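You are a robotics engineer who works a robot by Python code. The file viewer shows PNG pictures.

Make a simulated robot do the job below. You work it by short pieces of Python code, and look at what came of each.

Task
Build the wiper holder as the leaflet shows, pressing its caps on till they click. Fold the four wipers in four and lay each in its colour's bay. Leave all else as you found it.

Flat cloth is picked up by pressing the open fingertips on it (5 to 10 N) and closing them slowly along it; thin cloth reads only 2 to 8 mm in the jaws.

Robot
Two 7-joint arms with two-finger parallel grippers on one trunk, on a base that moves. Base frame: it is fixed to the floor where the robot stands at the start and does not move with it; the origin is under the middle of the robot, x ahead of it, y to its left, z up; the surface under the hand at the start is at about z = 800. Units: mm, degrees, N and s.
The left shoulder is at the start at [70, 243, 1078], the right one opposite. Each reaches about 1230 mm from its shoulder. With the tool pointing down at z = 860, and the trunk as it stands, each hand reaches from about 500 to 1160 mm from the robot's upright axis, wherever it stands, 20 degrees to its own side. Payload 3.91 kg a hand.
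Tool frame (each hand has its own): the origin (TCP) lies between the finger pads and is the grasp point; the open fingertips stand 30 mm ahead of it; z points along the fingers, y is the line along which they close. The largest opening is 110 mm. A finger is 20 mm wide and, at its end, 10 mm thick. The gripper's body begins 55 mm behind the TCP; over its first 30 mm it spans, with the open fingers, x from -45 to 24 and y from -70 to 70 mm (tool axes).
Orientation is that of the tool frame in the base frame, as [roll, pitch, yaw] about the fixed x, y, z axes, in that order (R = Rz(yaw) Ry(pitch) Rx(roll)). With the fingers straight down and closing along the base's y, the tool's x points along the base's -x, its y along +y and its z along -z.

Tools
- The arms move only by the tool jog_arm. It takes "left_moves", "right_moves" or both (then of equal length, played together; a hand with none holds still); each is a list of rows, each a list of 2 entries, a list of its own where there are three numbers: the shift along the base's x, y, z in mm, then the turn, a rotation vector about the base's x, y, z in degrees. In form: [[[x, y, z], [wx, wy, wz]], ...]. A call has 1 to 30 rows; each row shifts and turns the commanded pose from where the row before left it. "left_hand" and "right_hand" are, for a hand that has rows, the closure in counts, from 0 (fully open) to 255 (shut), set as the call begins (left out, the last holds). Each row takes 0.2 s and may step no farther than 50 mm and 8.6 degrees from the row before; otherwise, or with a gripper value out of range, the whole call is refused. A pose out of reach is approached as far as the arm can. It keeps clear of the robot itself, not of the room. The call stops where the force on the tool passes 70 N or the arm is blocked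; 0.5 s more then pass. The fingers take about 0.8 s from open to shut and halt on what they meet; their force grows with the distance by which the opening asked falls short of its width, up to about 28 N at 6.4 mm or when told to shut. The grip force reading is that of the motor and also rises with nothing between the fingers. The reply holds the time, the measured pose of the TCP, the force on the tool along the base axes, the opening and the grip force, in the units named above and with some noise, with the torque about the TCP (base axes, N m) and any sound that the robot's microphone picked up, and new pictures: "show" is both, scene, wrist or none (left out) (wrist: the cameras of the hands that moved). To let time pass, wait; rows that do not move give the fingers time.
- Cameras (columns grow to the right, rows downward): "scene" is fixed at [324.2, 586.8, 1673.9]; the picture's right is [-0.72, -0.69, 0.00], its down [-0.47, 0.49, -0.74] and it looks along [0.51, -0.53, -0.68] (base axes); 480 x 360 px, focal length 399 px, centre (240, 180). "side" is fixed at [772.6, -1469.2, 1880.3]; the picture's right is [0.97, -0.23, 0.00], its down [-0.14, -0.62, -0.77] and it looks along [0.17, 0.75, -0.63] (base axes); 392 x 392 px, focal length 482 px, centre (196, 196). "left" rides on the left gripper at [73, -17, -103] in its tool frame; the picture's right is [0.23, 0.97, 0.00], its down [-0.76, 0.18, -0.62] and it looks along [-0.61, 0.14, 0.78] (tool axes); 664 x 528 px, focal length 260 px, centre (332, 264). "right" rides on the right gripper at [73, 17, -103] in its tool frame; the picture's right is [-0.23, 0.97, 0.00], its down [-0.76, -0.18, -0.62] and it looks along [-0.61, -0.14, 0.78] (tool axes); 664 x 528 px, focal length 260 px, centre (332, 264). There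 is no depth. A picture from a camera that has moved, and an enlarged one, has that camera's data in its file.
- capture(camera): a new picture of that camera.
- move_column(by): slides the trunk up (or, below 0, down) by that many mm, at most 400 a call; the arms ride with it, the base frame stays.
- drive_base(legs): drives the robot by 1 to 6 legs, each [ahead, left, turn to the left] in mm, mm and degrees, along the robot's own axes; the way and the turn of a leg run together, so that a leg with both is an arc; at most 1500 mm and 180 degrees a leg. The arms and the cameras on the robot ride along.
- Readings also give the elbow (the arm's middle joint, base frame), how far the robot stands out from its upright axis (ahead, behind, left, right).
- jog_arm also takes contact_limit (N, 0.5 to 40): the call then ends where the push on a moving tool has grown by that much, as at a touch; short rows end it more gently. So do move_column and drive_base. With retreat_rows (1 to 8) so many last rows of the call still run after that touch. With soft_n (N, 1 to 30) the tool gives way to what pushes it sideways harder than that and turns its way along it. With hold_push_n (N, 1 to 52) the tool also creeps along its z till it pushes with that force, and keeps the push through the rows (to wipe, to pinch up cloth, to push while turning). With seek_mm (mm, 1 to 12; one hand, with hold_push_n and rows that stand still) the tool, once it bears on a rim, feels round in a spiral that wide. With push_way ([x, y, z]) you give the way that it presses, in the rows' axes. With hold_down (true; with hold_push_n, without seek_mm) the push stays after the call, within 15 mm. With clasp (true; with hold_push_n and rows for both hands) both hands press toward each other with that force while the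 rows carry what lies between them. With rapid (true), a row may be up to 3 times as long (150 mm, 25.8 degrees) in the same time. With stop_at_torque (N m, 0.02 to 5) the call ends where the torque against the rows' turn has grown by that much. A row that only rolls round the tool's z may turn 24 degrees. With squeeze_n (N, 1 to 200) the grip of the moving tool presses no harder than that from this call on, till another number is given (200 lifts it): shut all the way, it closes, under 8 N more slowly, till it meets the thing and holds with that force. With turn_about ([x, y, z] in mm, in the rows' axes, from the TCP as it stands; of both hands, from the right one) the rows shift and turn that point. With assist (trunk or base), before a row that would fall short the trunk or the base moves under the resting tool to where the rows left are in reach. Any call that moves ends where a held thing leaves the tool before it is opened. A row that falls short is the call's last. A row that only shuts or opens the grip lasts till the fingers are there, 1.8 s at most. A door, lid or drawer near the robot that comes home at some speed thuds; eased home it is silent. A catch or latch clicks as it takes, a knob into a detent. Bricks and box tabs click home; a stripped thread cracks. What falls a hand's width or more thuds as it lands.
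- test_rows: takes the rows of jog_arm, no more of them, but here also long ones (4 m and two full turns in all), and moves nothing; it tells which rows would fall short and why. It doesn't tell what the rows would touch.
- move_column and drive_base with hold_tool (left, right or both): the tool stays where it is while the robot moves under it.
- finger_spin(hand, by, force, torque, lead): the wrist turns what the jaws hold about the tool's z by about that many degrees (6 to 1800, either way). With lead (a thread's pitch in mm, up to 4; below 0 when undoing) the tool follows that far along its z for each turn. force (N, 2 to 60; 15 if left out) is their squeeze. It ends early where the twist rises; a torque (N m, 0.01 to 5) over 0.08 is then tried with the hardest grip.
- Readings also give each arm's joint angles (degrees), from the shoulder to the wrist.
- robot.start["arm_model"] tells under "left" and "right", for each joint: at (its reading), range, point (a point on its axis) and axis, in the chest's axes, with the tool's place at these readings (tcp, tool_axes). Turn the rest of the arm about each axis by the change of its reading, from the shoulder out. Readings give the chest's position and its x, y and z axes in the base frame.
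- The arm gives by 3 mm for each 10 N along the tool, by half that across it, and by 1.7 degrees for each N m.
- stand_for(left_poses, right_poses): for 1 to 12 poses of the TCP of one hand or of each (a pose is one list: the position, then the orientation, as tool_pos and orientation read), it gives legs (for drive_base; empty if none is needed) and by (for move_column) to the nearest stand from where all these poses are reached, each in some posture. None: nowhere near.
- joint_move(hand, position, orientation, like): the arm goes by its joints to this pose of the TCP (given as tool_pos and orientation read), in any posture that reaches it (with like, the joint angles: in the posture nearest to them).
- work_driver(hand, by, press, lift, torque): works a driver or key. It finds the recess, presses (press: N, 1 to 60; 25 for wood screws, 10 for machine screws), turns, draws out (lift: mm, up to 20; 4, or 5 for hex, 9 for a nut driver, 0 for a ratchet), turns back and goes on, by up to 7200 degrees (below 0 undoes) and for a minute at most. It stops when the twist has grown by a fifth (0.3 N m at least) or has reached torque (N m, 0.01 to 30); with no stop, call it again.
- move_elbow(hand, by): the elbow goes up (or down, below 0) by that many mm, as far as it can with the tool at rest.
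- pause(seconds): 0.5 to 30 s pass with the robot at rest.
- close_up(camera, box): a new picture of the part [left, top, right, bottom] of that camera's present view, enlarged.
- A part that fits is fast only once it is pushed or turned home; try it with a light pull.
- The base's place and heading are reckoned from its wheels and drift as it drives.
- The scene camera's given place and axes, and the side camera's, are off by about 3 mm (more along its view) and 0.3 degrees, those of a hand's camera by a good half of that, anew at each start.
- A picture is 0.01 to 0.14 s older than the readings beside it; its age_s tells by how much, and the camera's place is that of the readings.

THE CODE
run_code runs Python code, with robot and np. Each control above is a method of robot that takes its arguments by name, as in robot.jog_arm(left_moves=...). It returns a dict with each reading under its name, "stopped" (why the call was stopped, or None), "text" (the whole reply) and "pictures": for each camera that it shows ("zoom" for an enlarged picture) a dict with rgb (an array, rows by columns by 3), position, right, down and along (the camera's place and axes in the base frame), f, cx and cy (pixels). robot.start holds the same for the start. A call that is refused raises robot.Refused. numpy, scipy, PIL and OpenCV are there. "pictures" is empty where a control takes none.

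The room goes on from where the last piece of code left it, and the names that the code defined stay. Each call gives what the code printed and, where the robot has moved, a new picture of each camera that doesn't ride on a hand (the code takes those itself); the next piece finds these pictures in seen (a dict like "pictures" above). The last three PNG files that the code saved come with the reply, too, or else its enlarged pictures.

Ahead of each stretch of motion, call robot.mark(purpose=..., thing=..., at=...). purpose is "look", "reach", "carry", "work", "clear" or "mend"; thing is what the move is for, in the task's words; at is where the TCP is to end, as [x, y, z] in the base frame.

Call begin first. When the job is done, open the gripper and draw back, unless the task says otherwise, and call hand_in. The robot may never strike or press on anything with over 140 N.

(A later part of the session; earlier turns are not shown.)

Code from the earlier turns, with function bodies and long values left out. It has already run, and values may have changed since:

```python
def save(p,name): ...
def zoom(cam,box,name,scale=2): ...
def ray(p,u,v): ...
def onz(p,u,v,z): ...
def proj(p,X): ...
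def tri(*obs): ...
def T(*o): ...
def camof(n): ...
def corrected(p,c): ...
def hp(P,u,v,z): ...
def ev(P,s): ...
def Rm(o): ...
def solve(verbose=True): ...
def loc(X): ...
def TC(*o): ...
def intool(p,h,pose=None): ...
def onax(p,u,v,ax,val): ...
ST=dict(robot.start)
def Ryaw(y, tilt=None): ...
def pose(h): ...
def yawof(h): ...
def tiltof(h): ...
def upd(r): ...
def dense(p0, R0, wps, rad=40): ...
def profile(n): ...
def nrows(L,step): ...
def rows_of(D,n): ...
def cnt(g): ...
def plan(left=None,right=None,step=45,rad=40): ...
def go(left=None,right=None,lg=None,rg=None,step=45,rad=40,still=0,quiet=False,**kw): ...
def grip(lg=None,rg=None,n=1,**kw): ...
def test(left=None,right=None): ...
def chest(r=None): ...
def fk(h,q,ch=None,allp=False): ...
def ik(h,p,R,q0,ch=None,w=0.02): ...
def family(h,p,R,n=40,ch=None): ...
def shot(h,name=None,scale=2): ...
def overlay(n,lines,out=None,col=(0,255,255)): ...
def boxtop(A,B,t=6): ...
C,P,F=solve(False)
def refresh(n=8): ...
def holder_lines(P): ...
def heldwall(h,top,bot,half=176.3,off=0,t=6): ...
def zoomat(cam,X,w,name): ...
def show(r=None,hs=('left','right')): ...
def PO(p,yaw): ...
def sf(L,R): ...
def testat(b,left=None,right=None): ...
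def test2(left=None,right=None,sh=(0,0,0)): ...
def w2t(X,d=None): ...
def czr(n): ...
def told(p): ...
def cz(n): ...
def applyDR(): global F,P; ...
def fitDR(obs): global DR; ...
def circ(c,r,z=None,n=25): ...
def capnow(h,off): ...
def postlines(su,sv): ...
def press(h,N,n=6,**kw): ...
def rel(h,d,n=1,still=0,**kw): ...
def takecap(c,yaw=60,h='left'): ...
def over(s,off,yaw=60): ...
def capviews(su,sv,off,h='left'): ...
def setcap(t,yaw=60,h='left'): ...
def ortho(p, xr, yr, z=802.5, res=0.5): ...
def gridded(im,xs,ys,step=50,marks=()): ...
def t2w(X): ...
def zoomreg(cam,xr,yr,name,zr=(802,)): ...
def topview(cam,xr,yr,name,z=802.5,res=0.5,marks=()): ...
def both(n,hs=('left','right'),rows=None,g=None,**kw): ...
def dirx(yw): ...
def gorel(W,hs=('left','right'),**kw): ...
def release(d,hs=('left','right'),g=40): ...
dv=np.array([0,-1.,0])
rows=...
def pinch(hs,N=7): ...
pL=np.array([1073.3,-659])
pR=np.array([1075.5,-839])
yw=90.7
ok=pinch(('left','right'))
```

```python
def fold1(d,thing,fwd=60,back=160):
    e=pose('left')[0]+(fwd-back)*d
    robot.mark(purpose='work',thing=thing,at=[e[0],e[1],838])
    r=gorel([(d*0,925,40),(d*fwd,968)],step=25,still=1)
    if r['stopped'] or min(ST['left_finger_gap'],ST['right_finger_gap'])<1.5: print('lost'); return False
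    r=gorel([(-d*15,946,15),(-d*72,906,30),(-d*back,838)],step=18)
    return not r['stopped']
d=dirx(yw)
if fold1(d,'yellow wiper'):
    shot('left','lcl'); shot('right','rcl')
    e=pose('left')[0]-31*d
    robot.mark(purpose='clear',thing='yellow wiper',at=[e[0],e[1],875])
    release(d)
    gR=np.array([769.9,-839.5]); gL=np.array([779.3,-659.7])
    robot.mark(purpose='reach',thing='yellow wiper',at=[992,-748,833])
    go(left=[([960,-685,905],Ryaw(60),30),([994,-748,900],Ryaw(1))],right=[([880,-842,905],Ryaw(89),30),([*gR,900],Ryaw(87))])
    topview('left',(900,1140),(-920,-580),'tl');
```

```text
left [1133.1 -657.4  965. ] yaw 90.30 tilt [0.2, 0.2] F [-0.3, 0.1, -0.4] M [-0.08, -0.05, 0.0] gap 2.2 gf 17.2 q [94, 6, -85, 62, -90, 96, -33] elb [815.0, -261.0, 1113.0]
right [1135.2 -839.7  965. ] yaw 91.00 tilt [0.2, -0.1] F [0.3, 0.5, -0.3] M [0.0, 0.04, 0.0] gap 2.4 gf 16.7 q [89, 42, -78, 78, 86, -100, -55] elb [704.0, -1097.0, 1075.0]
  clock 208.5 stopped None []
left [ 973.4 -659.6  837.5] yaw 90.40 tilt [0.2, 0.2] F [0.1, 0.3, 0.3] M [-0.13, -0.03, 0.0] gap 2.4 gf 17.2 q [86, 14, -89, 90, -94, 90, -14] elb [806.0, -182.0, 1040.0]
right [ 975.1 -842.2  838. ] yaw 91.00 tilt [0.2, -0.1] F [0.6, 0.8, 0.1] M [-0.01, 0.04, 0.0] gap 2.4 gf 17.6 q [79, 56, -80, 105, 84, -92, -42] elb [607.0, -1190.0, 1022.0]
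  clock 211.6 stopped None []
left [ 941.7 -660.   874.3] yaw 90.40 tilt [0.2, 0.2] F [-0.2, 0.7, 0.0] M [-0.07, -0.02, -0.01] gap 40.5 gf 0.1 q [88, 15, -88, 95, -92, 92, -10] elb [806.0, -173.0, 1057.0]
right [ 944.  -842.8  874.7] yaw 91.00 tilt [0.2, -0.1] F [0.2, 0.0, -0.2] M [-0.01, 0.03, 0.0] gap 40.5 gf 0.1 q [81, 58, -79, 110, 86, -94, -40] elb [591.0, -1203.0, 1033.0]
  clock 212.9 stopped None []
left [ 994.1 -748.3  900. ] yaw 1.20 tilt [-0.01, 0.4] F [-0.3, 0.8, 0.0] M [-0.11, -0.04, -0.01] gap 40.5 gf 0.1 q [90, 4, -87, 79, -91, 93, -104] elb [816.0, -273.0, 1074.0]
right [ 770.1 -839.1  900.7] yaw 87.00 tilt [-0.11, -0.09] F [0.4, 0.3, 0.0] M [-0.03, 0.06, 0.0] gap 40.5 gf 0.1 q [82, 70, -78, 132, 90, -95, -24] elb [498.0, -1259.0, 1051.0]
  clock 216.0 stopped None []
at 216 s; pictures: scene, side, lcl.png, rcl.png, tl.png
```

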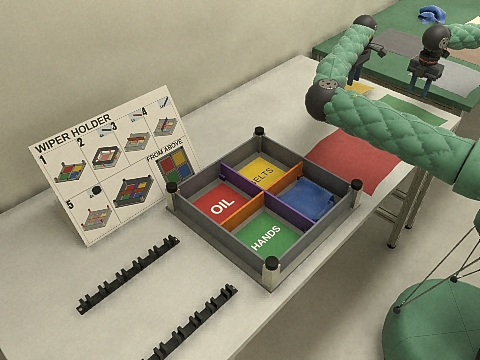

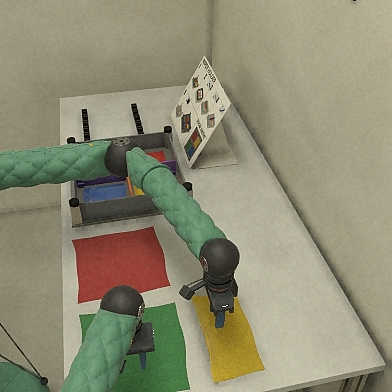

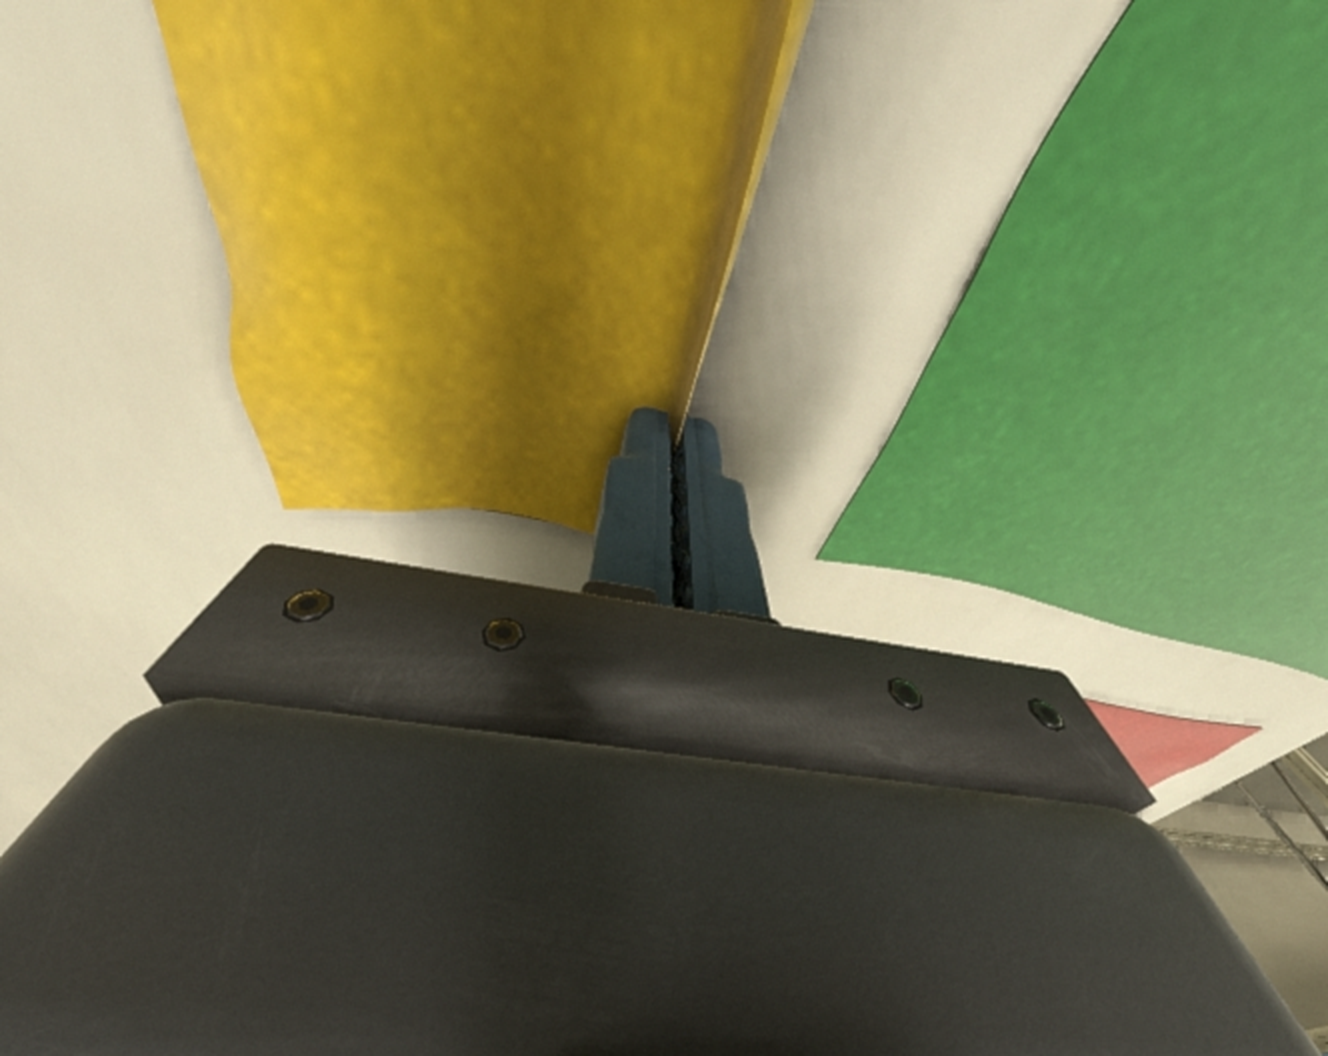

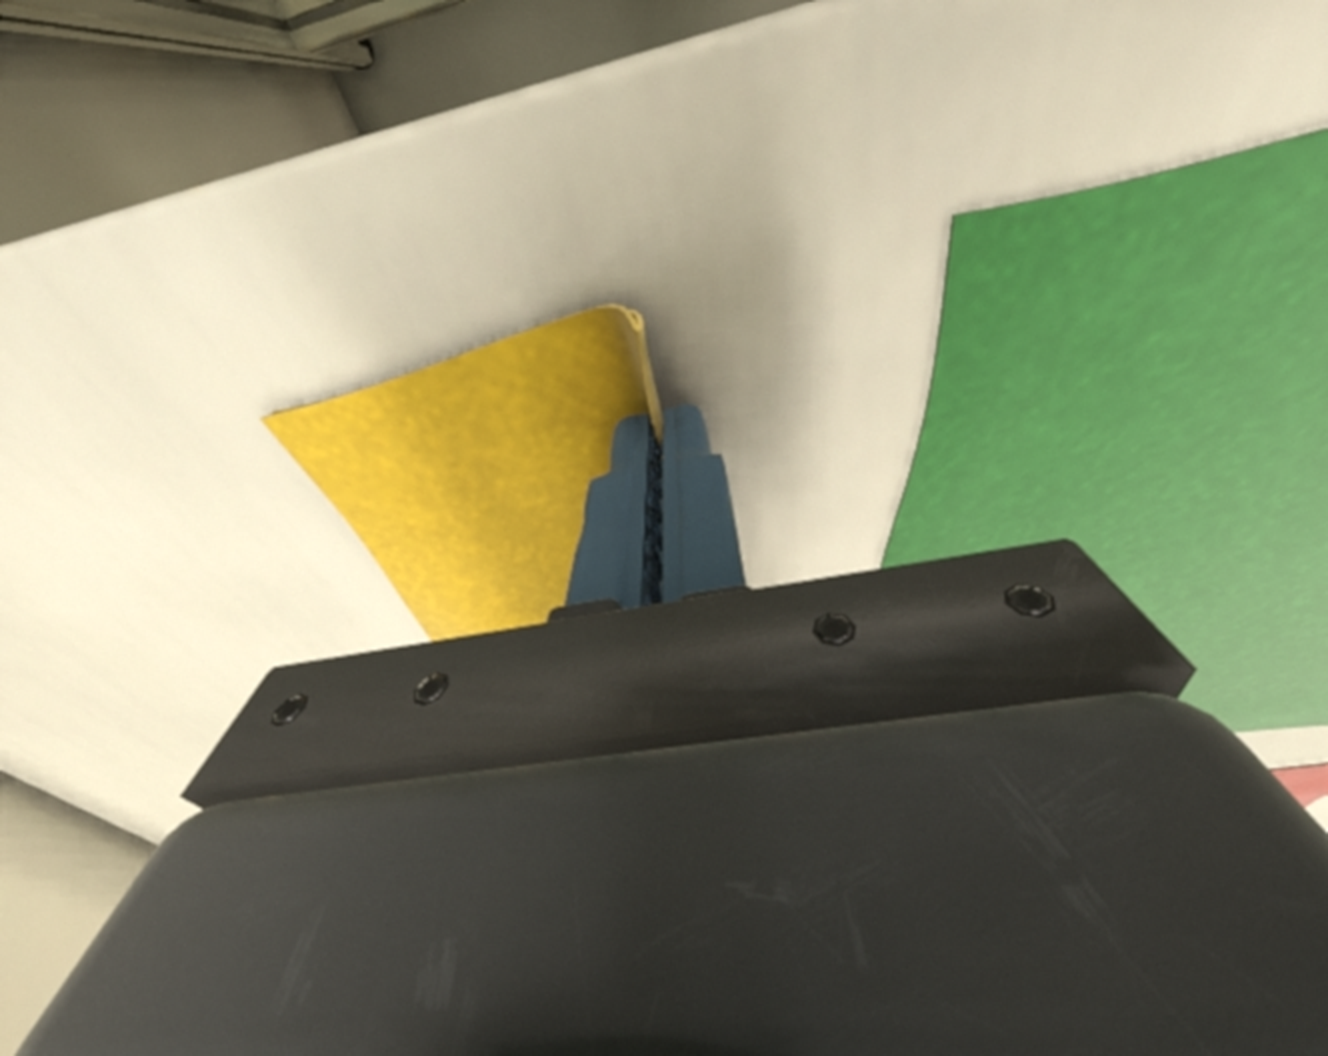

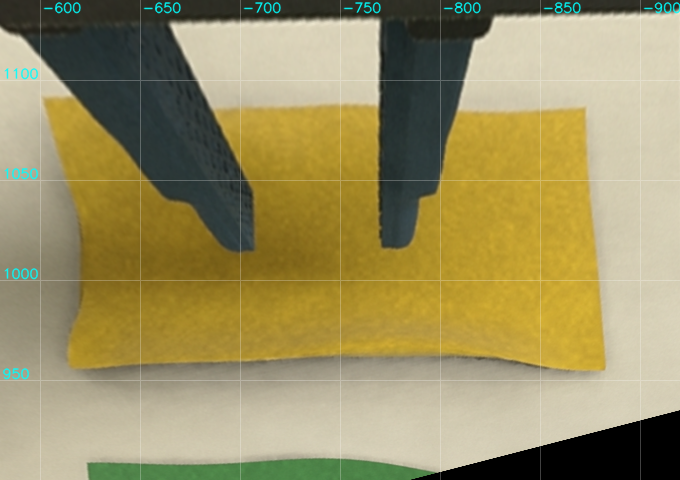

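```python
zoom('left',[400,140,600,300],'lA')
zoomreg('side',(940,1110),(-900,-590),'dA',(800,830))
zoomreg('scene',(980,1120),(-720,-580),'sA',(800,830));
```

```text
at 216 s; pictures: lA.png, dA.png, sA.png
```

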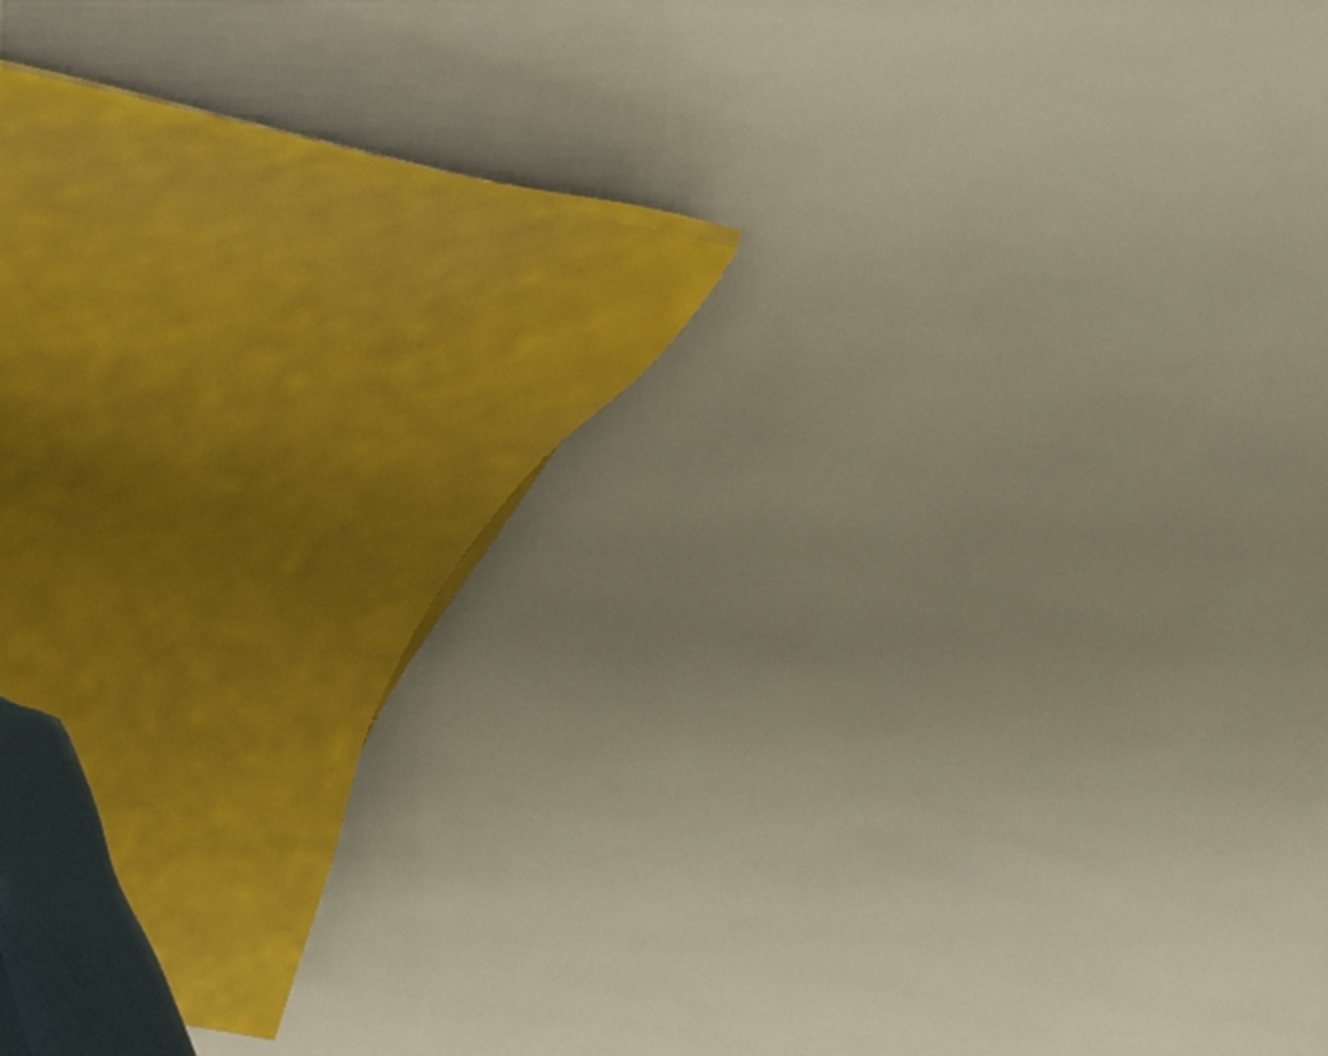

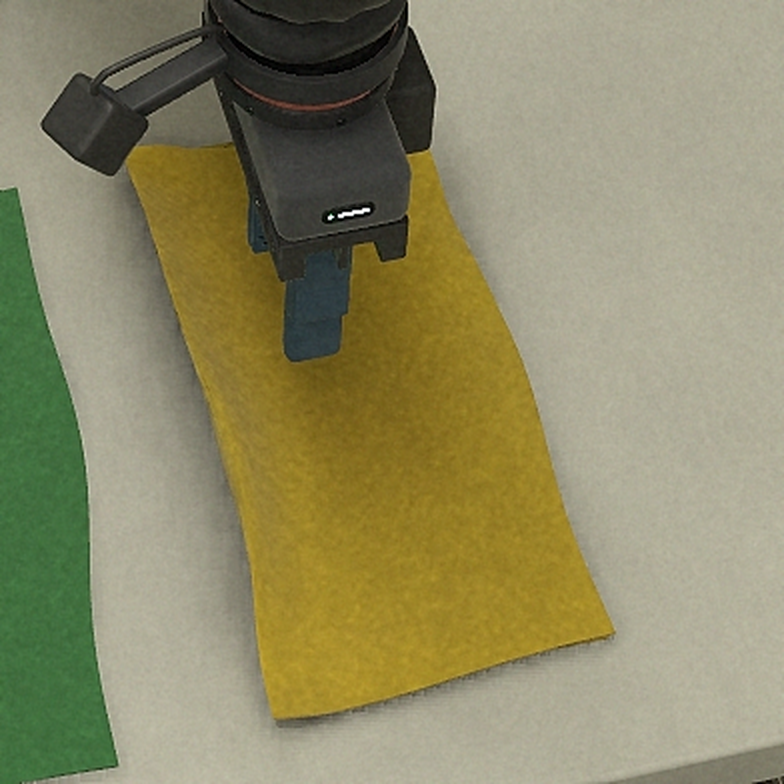

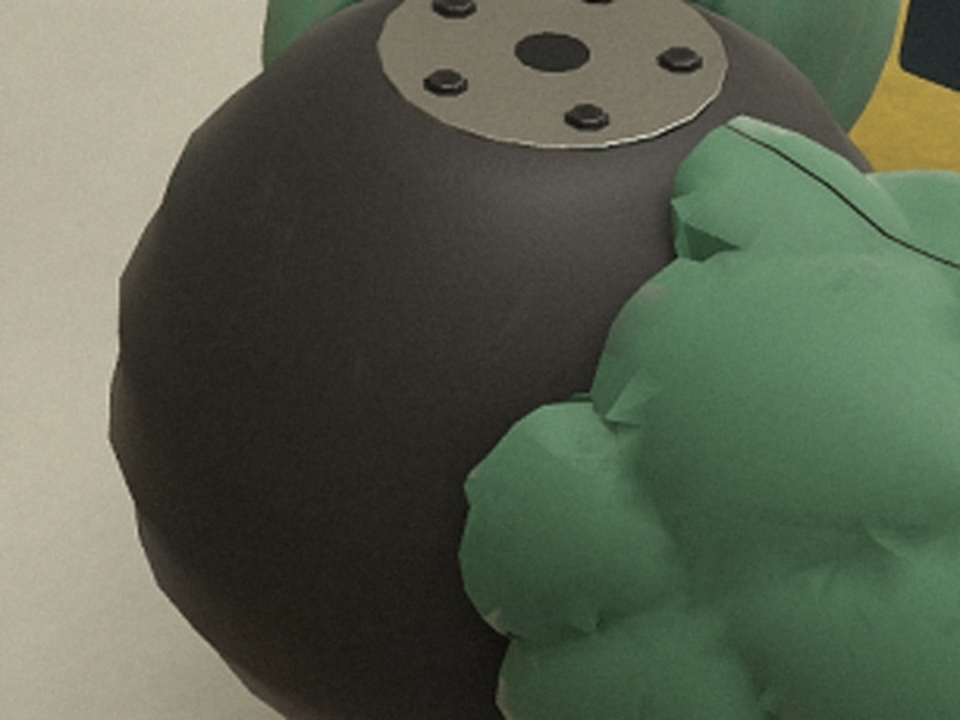

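```python
shot('right','rcl'); shot('left','lcl');
```

```text
at 216 s; pictures: rcl.png, lcl.png
```

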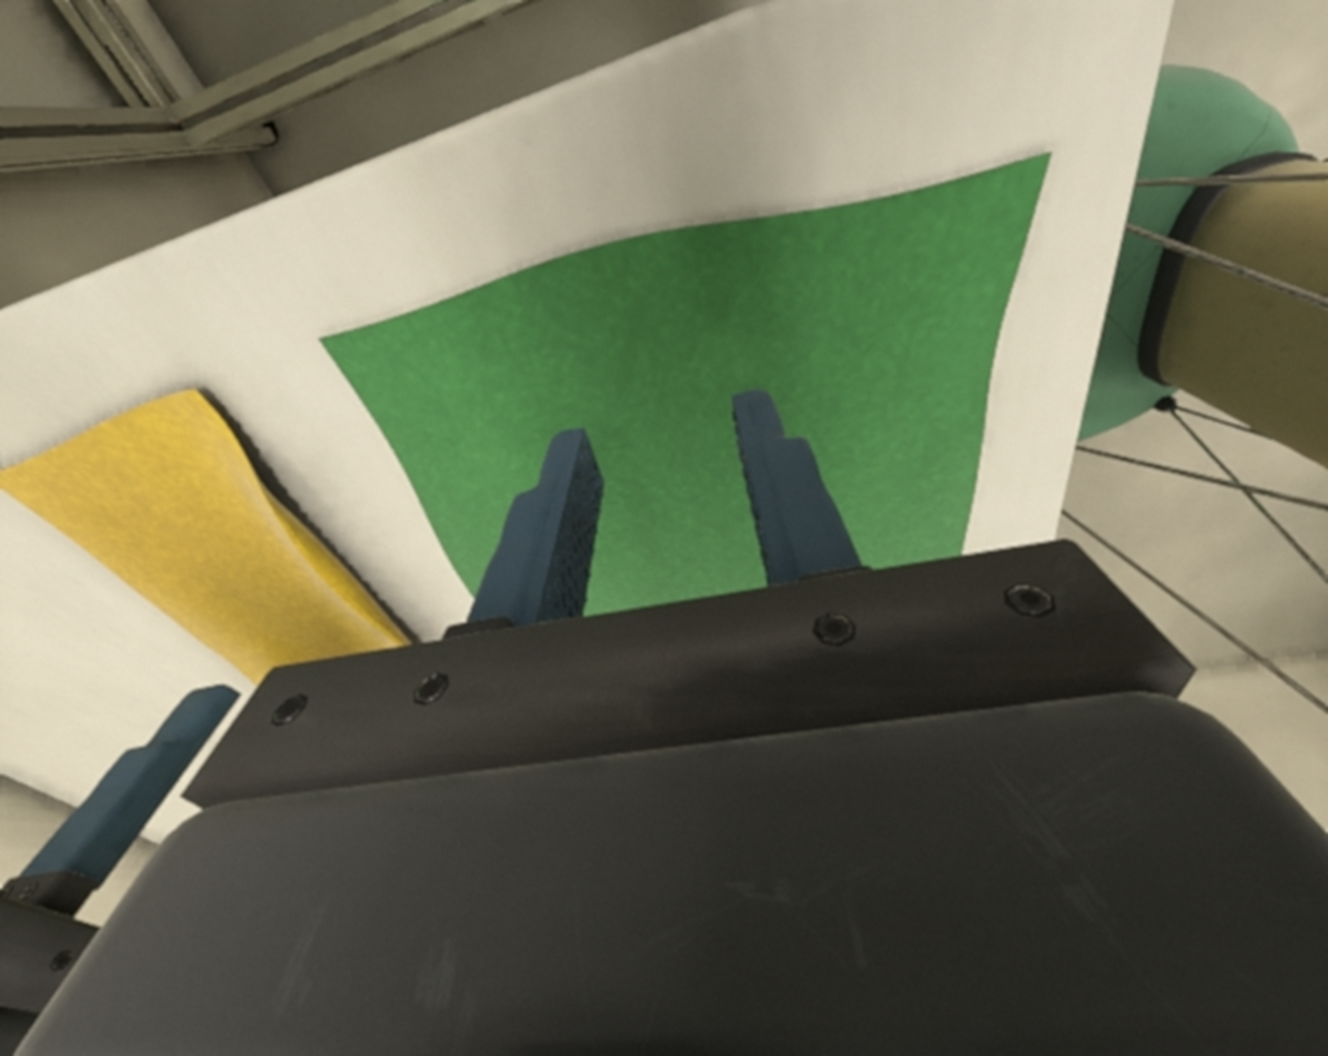

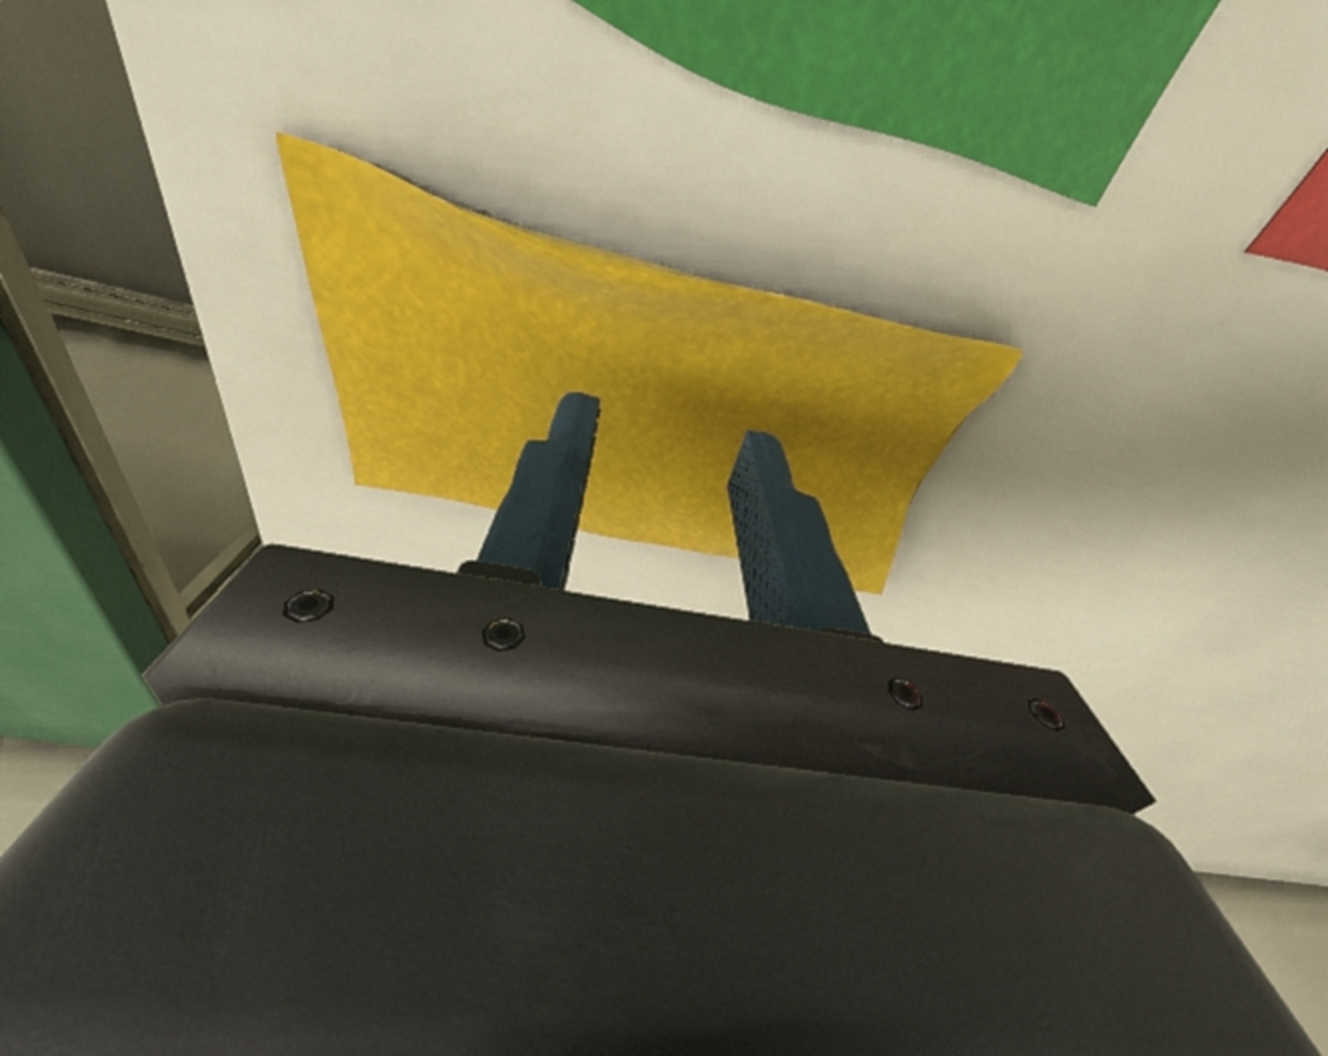

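```python
q2=np.array([995,-748.])
go(left=[([*q2,842],Ryaw(1))],step=25)
robot.mark(purpose='work',thing='yellow wiper',at=[*q2,832])
ok=pinch(['left']); print(ok)
shot('left','lcl'); zoomreg('side',(940,1110),(-900,-590),'dA',(800,830));
```

```text
left [ 994.8 -748.   842.6] yaw 0.80 tilt [-0.3, 0.1] F [-0.2, 0.5, 0.2] M [-0.07, -0.04, 0.0] gap 40.5 gf 0.0 q [87, 5, -89, 79, -94, 89, -105] elb [816.1, -272.0, 1045.0]
  clock 217.0 stopped None []
left [ 994.9 -748.1  831.8] yaw 0.80 tilt [-0.2, 0.1] F [-1.0, 2.0, 8.4] M [0.0, -0.02, 0.02] gap 40.5 gf 0.2 q [86, 4, -90, 79, -94, 89, -105] elb [815.0, -273.0, 1039.0]
  clock 218.2 stopped None ['left_mean force: [-0.28, 1.1, 3.37]', 'right_mean force: [0.35, 0.26, -0.05]']
left [ 994.7 -748.3  831.8] yaw 0.80 tilt [-0.3, -0.0] F [1.0, 0.0, 6.5] M [-0.16, -0.05, -0.01] gap 2.2 gf 17.1 q [86, 5, -90, 79, -94, 89, -105] elb [815.0, -272.0, 1039.0]
  clock 220.4 stopped None ['left_mean force: [0.86, -0.4, 6.42]', 'right_mean force: [0.27, 0.25, -0.02]']
True
at 220 s; pictures: scene, side, lcl.png, dA.png
```

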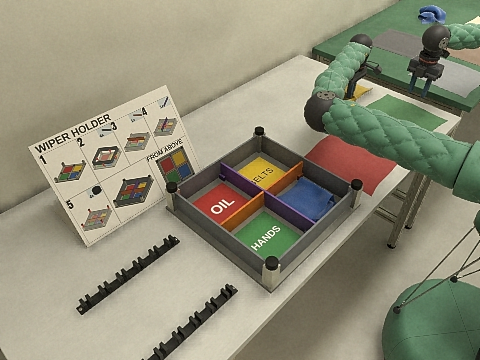

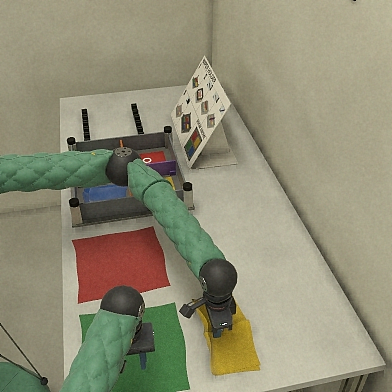

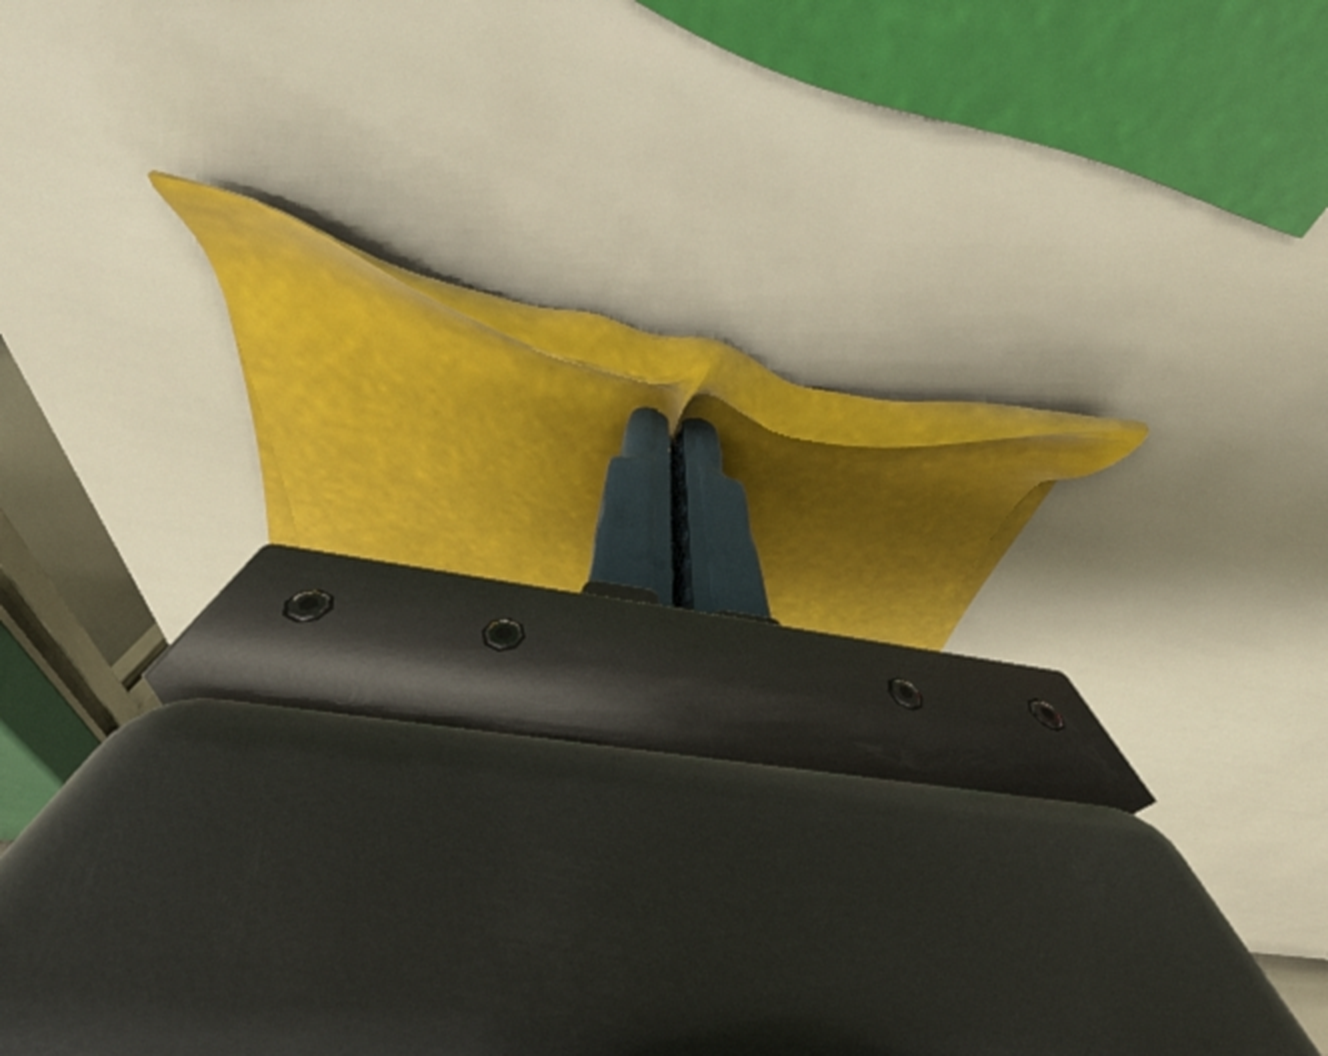

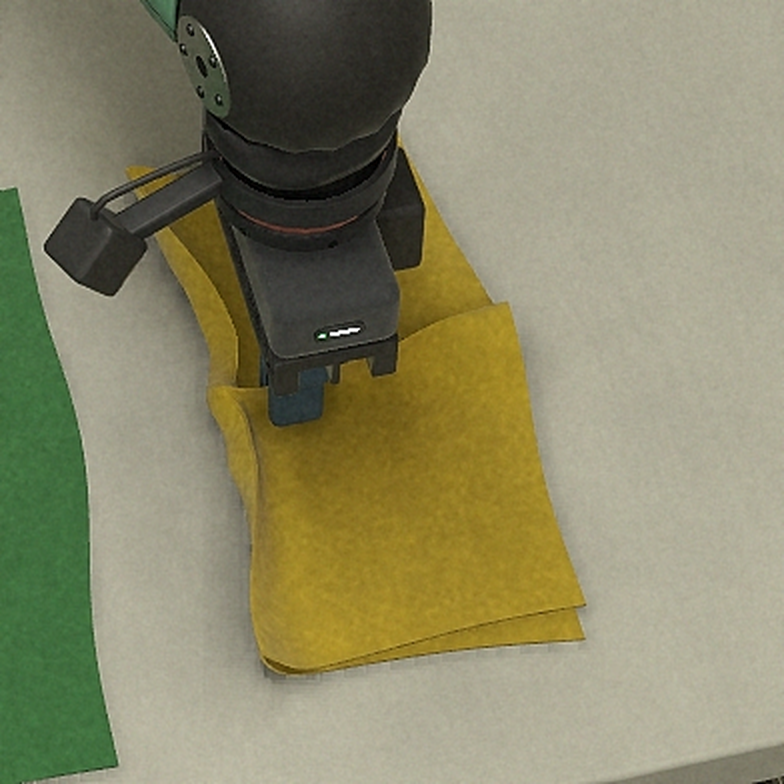

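```python
robot.mark(purpose='mend',thing='yellow wiper',at=[1022,-748,860])
r=both(3,['left'],g=40,hold_push_n=6,squeeze_n=20)
go(left=[([997,-748,858],None,10),([1022,-748,862],Ryaw(1))],step=20)
shot('left','lcl'); zoomreg('side',(940,1110),(-900,-590),'dA',(800,830)); topview('left',(900,1140),(-920,-580),'tl');
```

```text
left [ 994.2 -748.5  831.8] yaw 0.80 tilt [-0.3, -0.0] F [-0.1, -1.0, 6.5] M [-0.04, 0.03, 0.0] gap 39.6 gf 0.1 q [86, 5, -90, 79, -94, 89, -105] elb [815.0, -272.0, 1039.0]
  clock 221.4 stopped None ['left_mean force: [-0.21, -0.96, 6.56]', 'right_mean force: [0.31, 0.21, 0.0]']
left [1022.6 -747.3  859.3] yaw 1.30 tilt [0.2, -0.2] F [-0.4, 0.8, 0.3] M [-0.1, -0.05, 0.0] gap 40.3 gf 0.1 q [88, 4, -89, 75, -93, 90, -107] elb [816.0, -282.0, 1056.0]
  clock 222.6 stopped None []
at 223 s; pictures: scene, side, lcl.png, dA.png, tl.png
```

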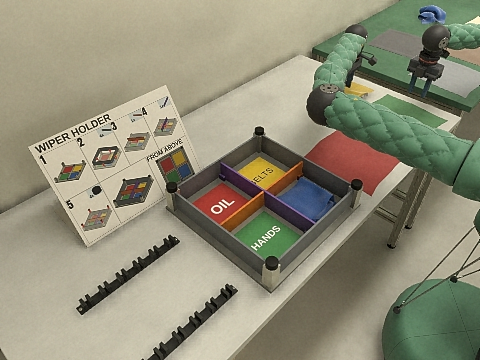

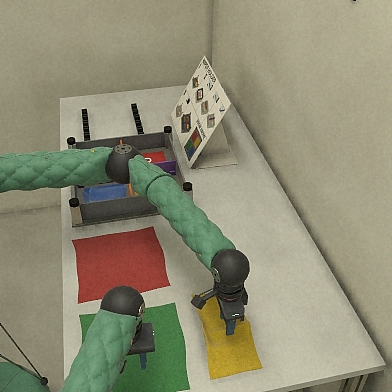

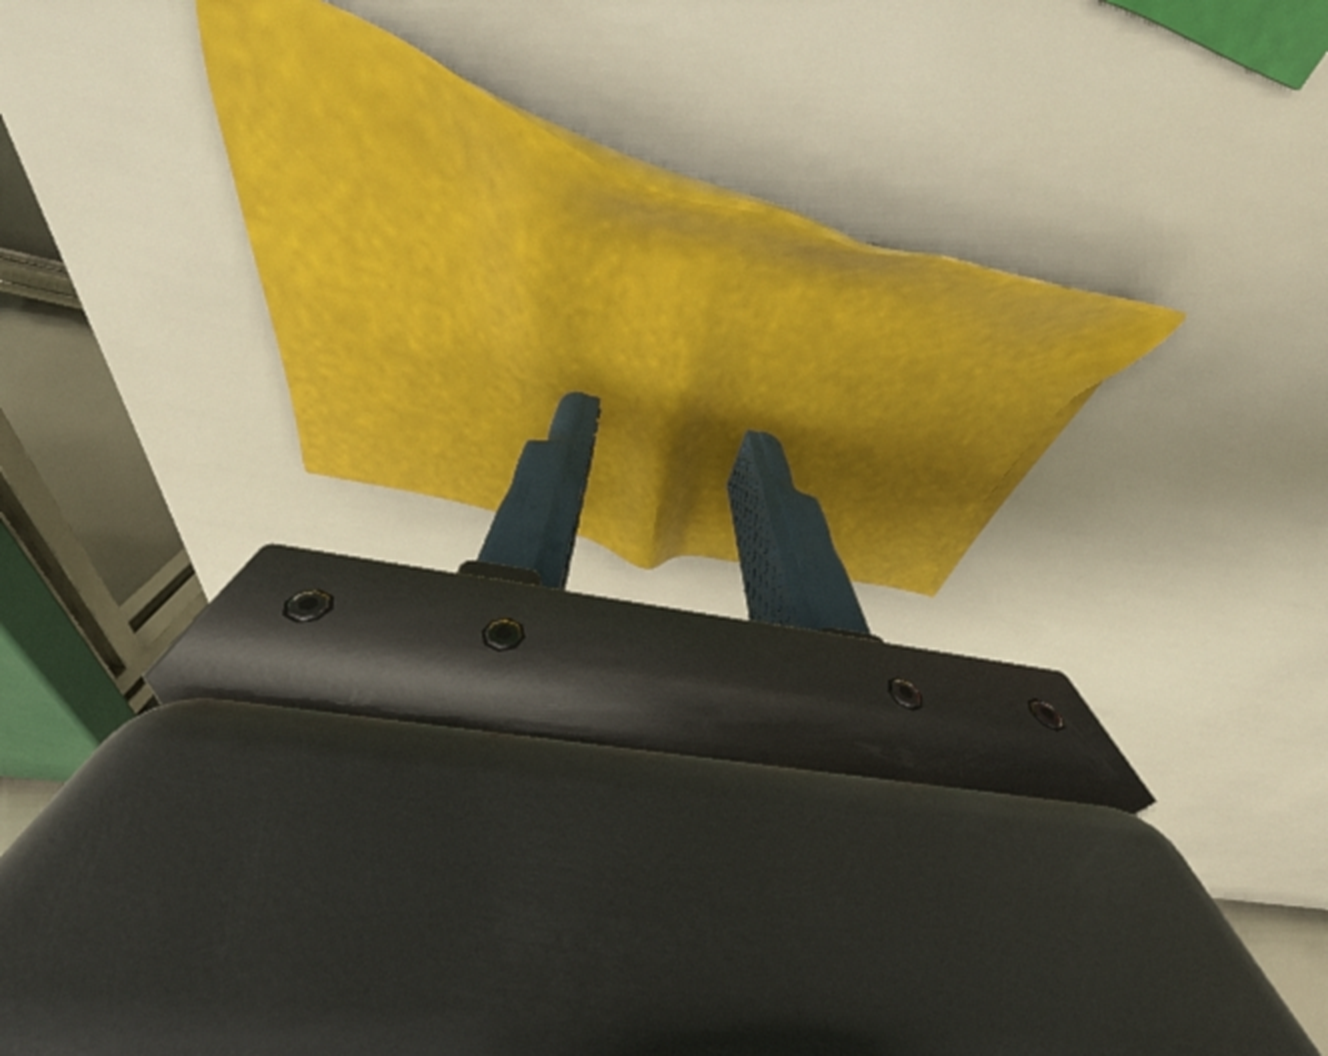

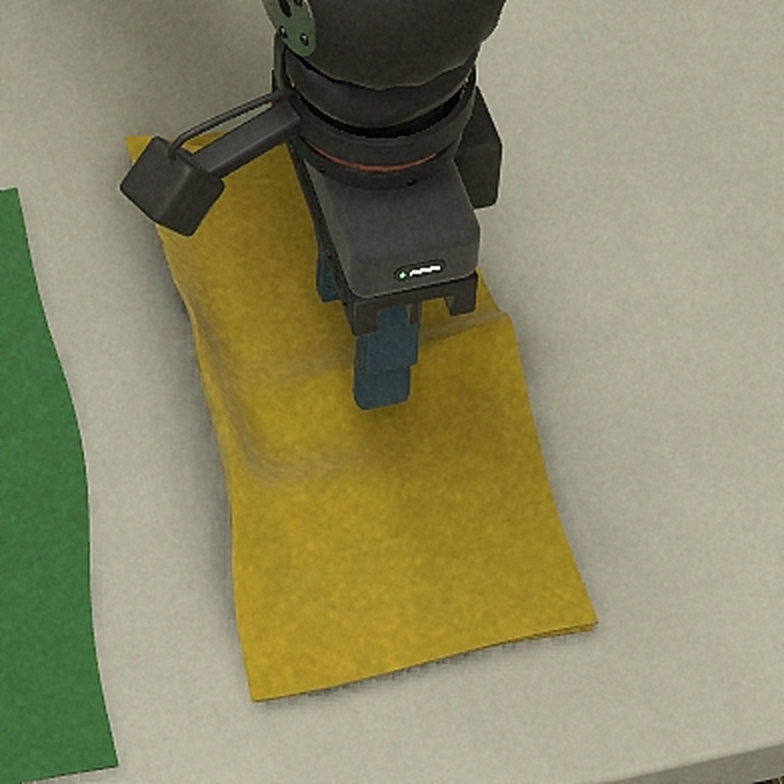

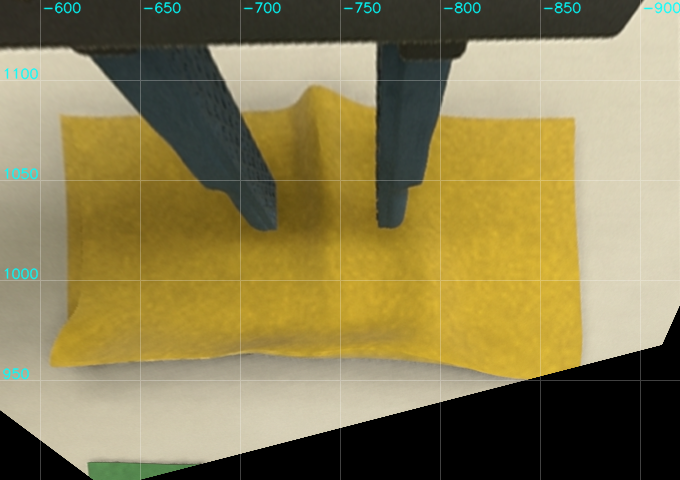

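```python
q2=np.array([1023,-741.5])
robot.mark(purpose='mend',thing='yellow wiper',at=[*q2,832])
go(left=[([*q2,841],Ryaw(0.5))],step=14,lg=46)
ok=pinch(['left'],9.5); print(ok)
shot('left','lcl'); zoomreg('side',(940,1110),(-900,-590),'dA',(800,830));
```

```text
left [1022.9 -741.3  841.7] yaw 0.50 tilt [-0.1, 0.1] F [-0.2, 0.9, -0.1] M [-0.12, -0.03, 0.0] gap 46.3 gf 0.0 q [87, 4, -89, 75, -93, 89, -108] elb [816.0, -277.0, 1045.9]
  clock 223.3 stopped None []
left [1023.2 -741.8  831.7] yaw 0.50 tilt [-0.0, 0.1] F [-1.6, 2.1, 9.1] M [0.01, 0.03, 0.0] gap 46.3 gf 0.4 q [86, 4, -90, 75, -94, 89, -109] elb [816.0, -278.0, 1041.1]
  clock 224.5 stopped None ['left_mean force: [0.19, 1.16, 6.76]', 'right_mean force: [0.12, 0.06, 0.0]']
left [1023.3 -742.1  831.7] yaw 0.60 tilt [-0.2, -0.0] F [0.0, -0.4, 10.4] M [-0.09, -0.04, 0.0] gap 2.2 gf 16.7 q [86, 4, -90, 75, -94, 88, -109] elb [816.0, -278.0, 1040.0]
  clock 227.1 stopped None ['left_mean force: [0.21, -0.52, 9.72]', 'right_mean force: [0.05, 0.11, 0.06]']
True
at 227 s; pictures: scene, side, lcl.png, dA.png
```

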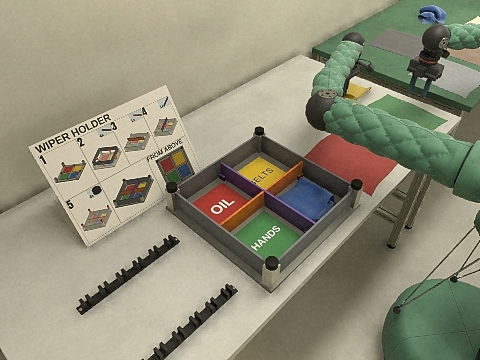

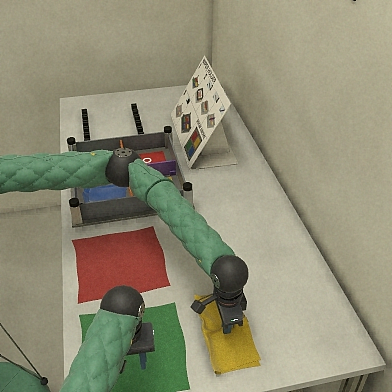

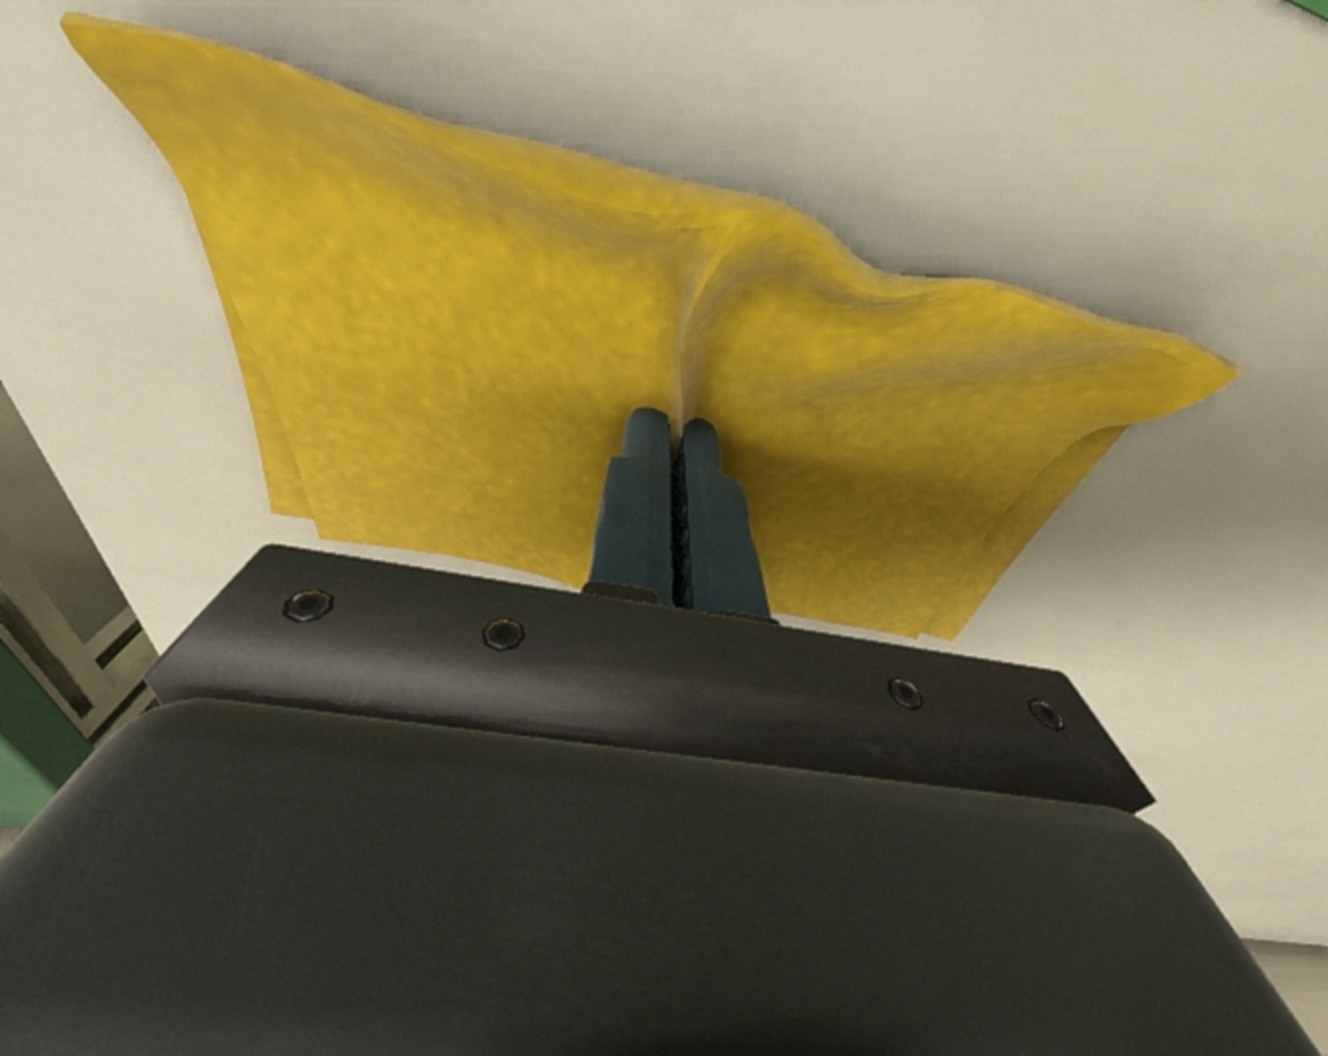

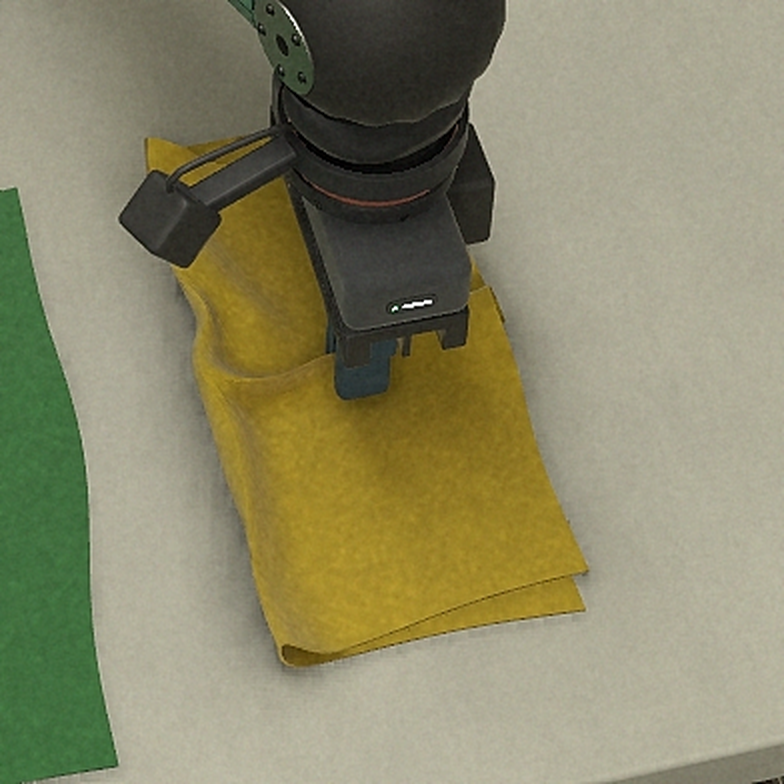

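```python
robot.mark(purpose='mend',thing='yellow wiper',at=[968,-742,865])
r=both(3,['left'],g=46,hold_push_n=6,squeeze_n=20)
go(left=[([1020,-742,866],None,12),([968,-742,872],Ryaw(0.5))],step=22)
shot('left','lcl'); zoomreg('side',(940,1110),(-900,-590),'dA',(800,830)); topview('left',(900,1140),(-920,-580),'tl');
```

```text
left [1023.1 -742.3  831.8] yaw 0.50 tilt [-0.2, -0.0] F [0.3, -1.0, 6.4] M [-0.06, -0.07, -0.01] gap 44.9 gf 0.0 q [86, 4, -90, 75, -94, 88, -109] elb [816.0, -278.0, 1041.0]
  clock 228.1 stopped None ['left_mean force: [0.39, -0.95, 6.58]', 'right_mean force: [0.07, 0.12, 0.08]']
left [ 967.5 -741.   869.6] yaw 0.50 tilt [-0.1, -0.0] F [0.0, 0.7, -0.1] M [-0.09, -0.01, 0.0] gap 45.8 gf 0.1 q [88, 6, -88, 84, -92, 91, -102] elb [816.0, -256.0, 1059.0]
  clock 229.8 stopped None []
at 230 s; pictures: scene, side, lcl.png, dA.png, tl.png
```

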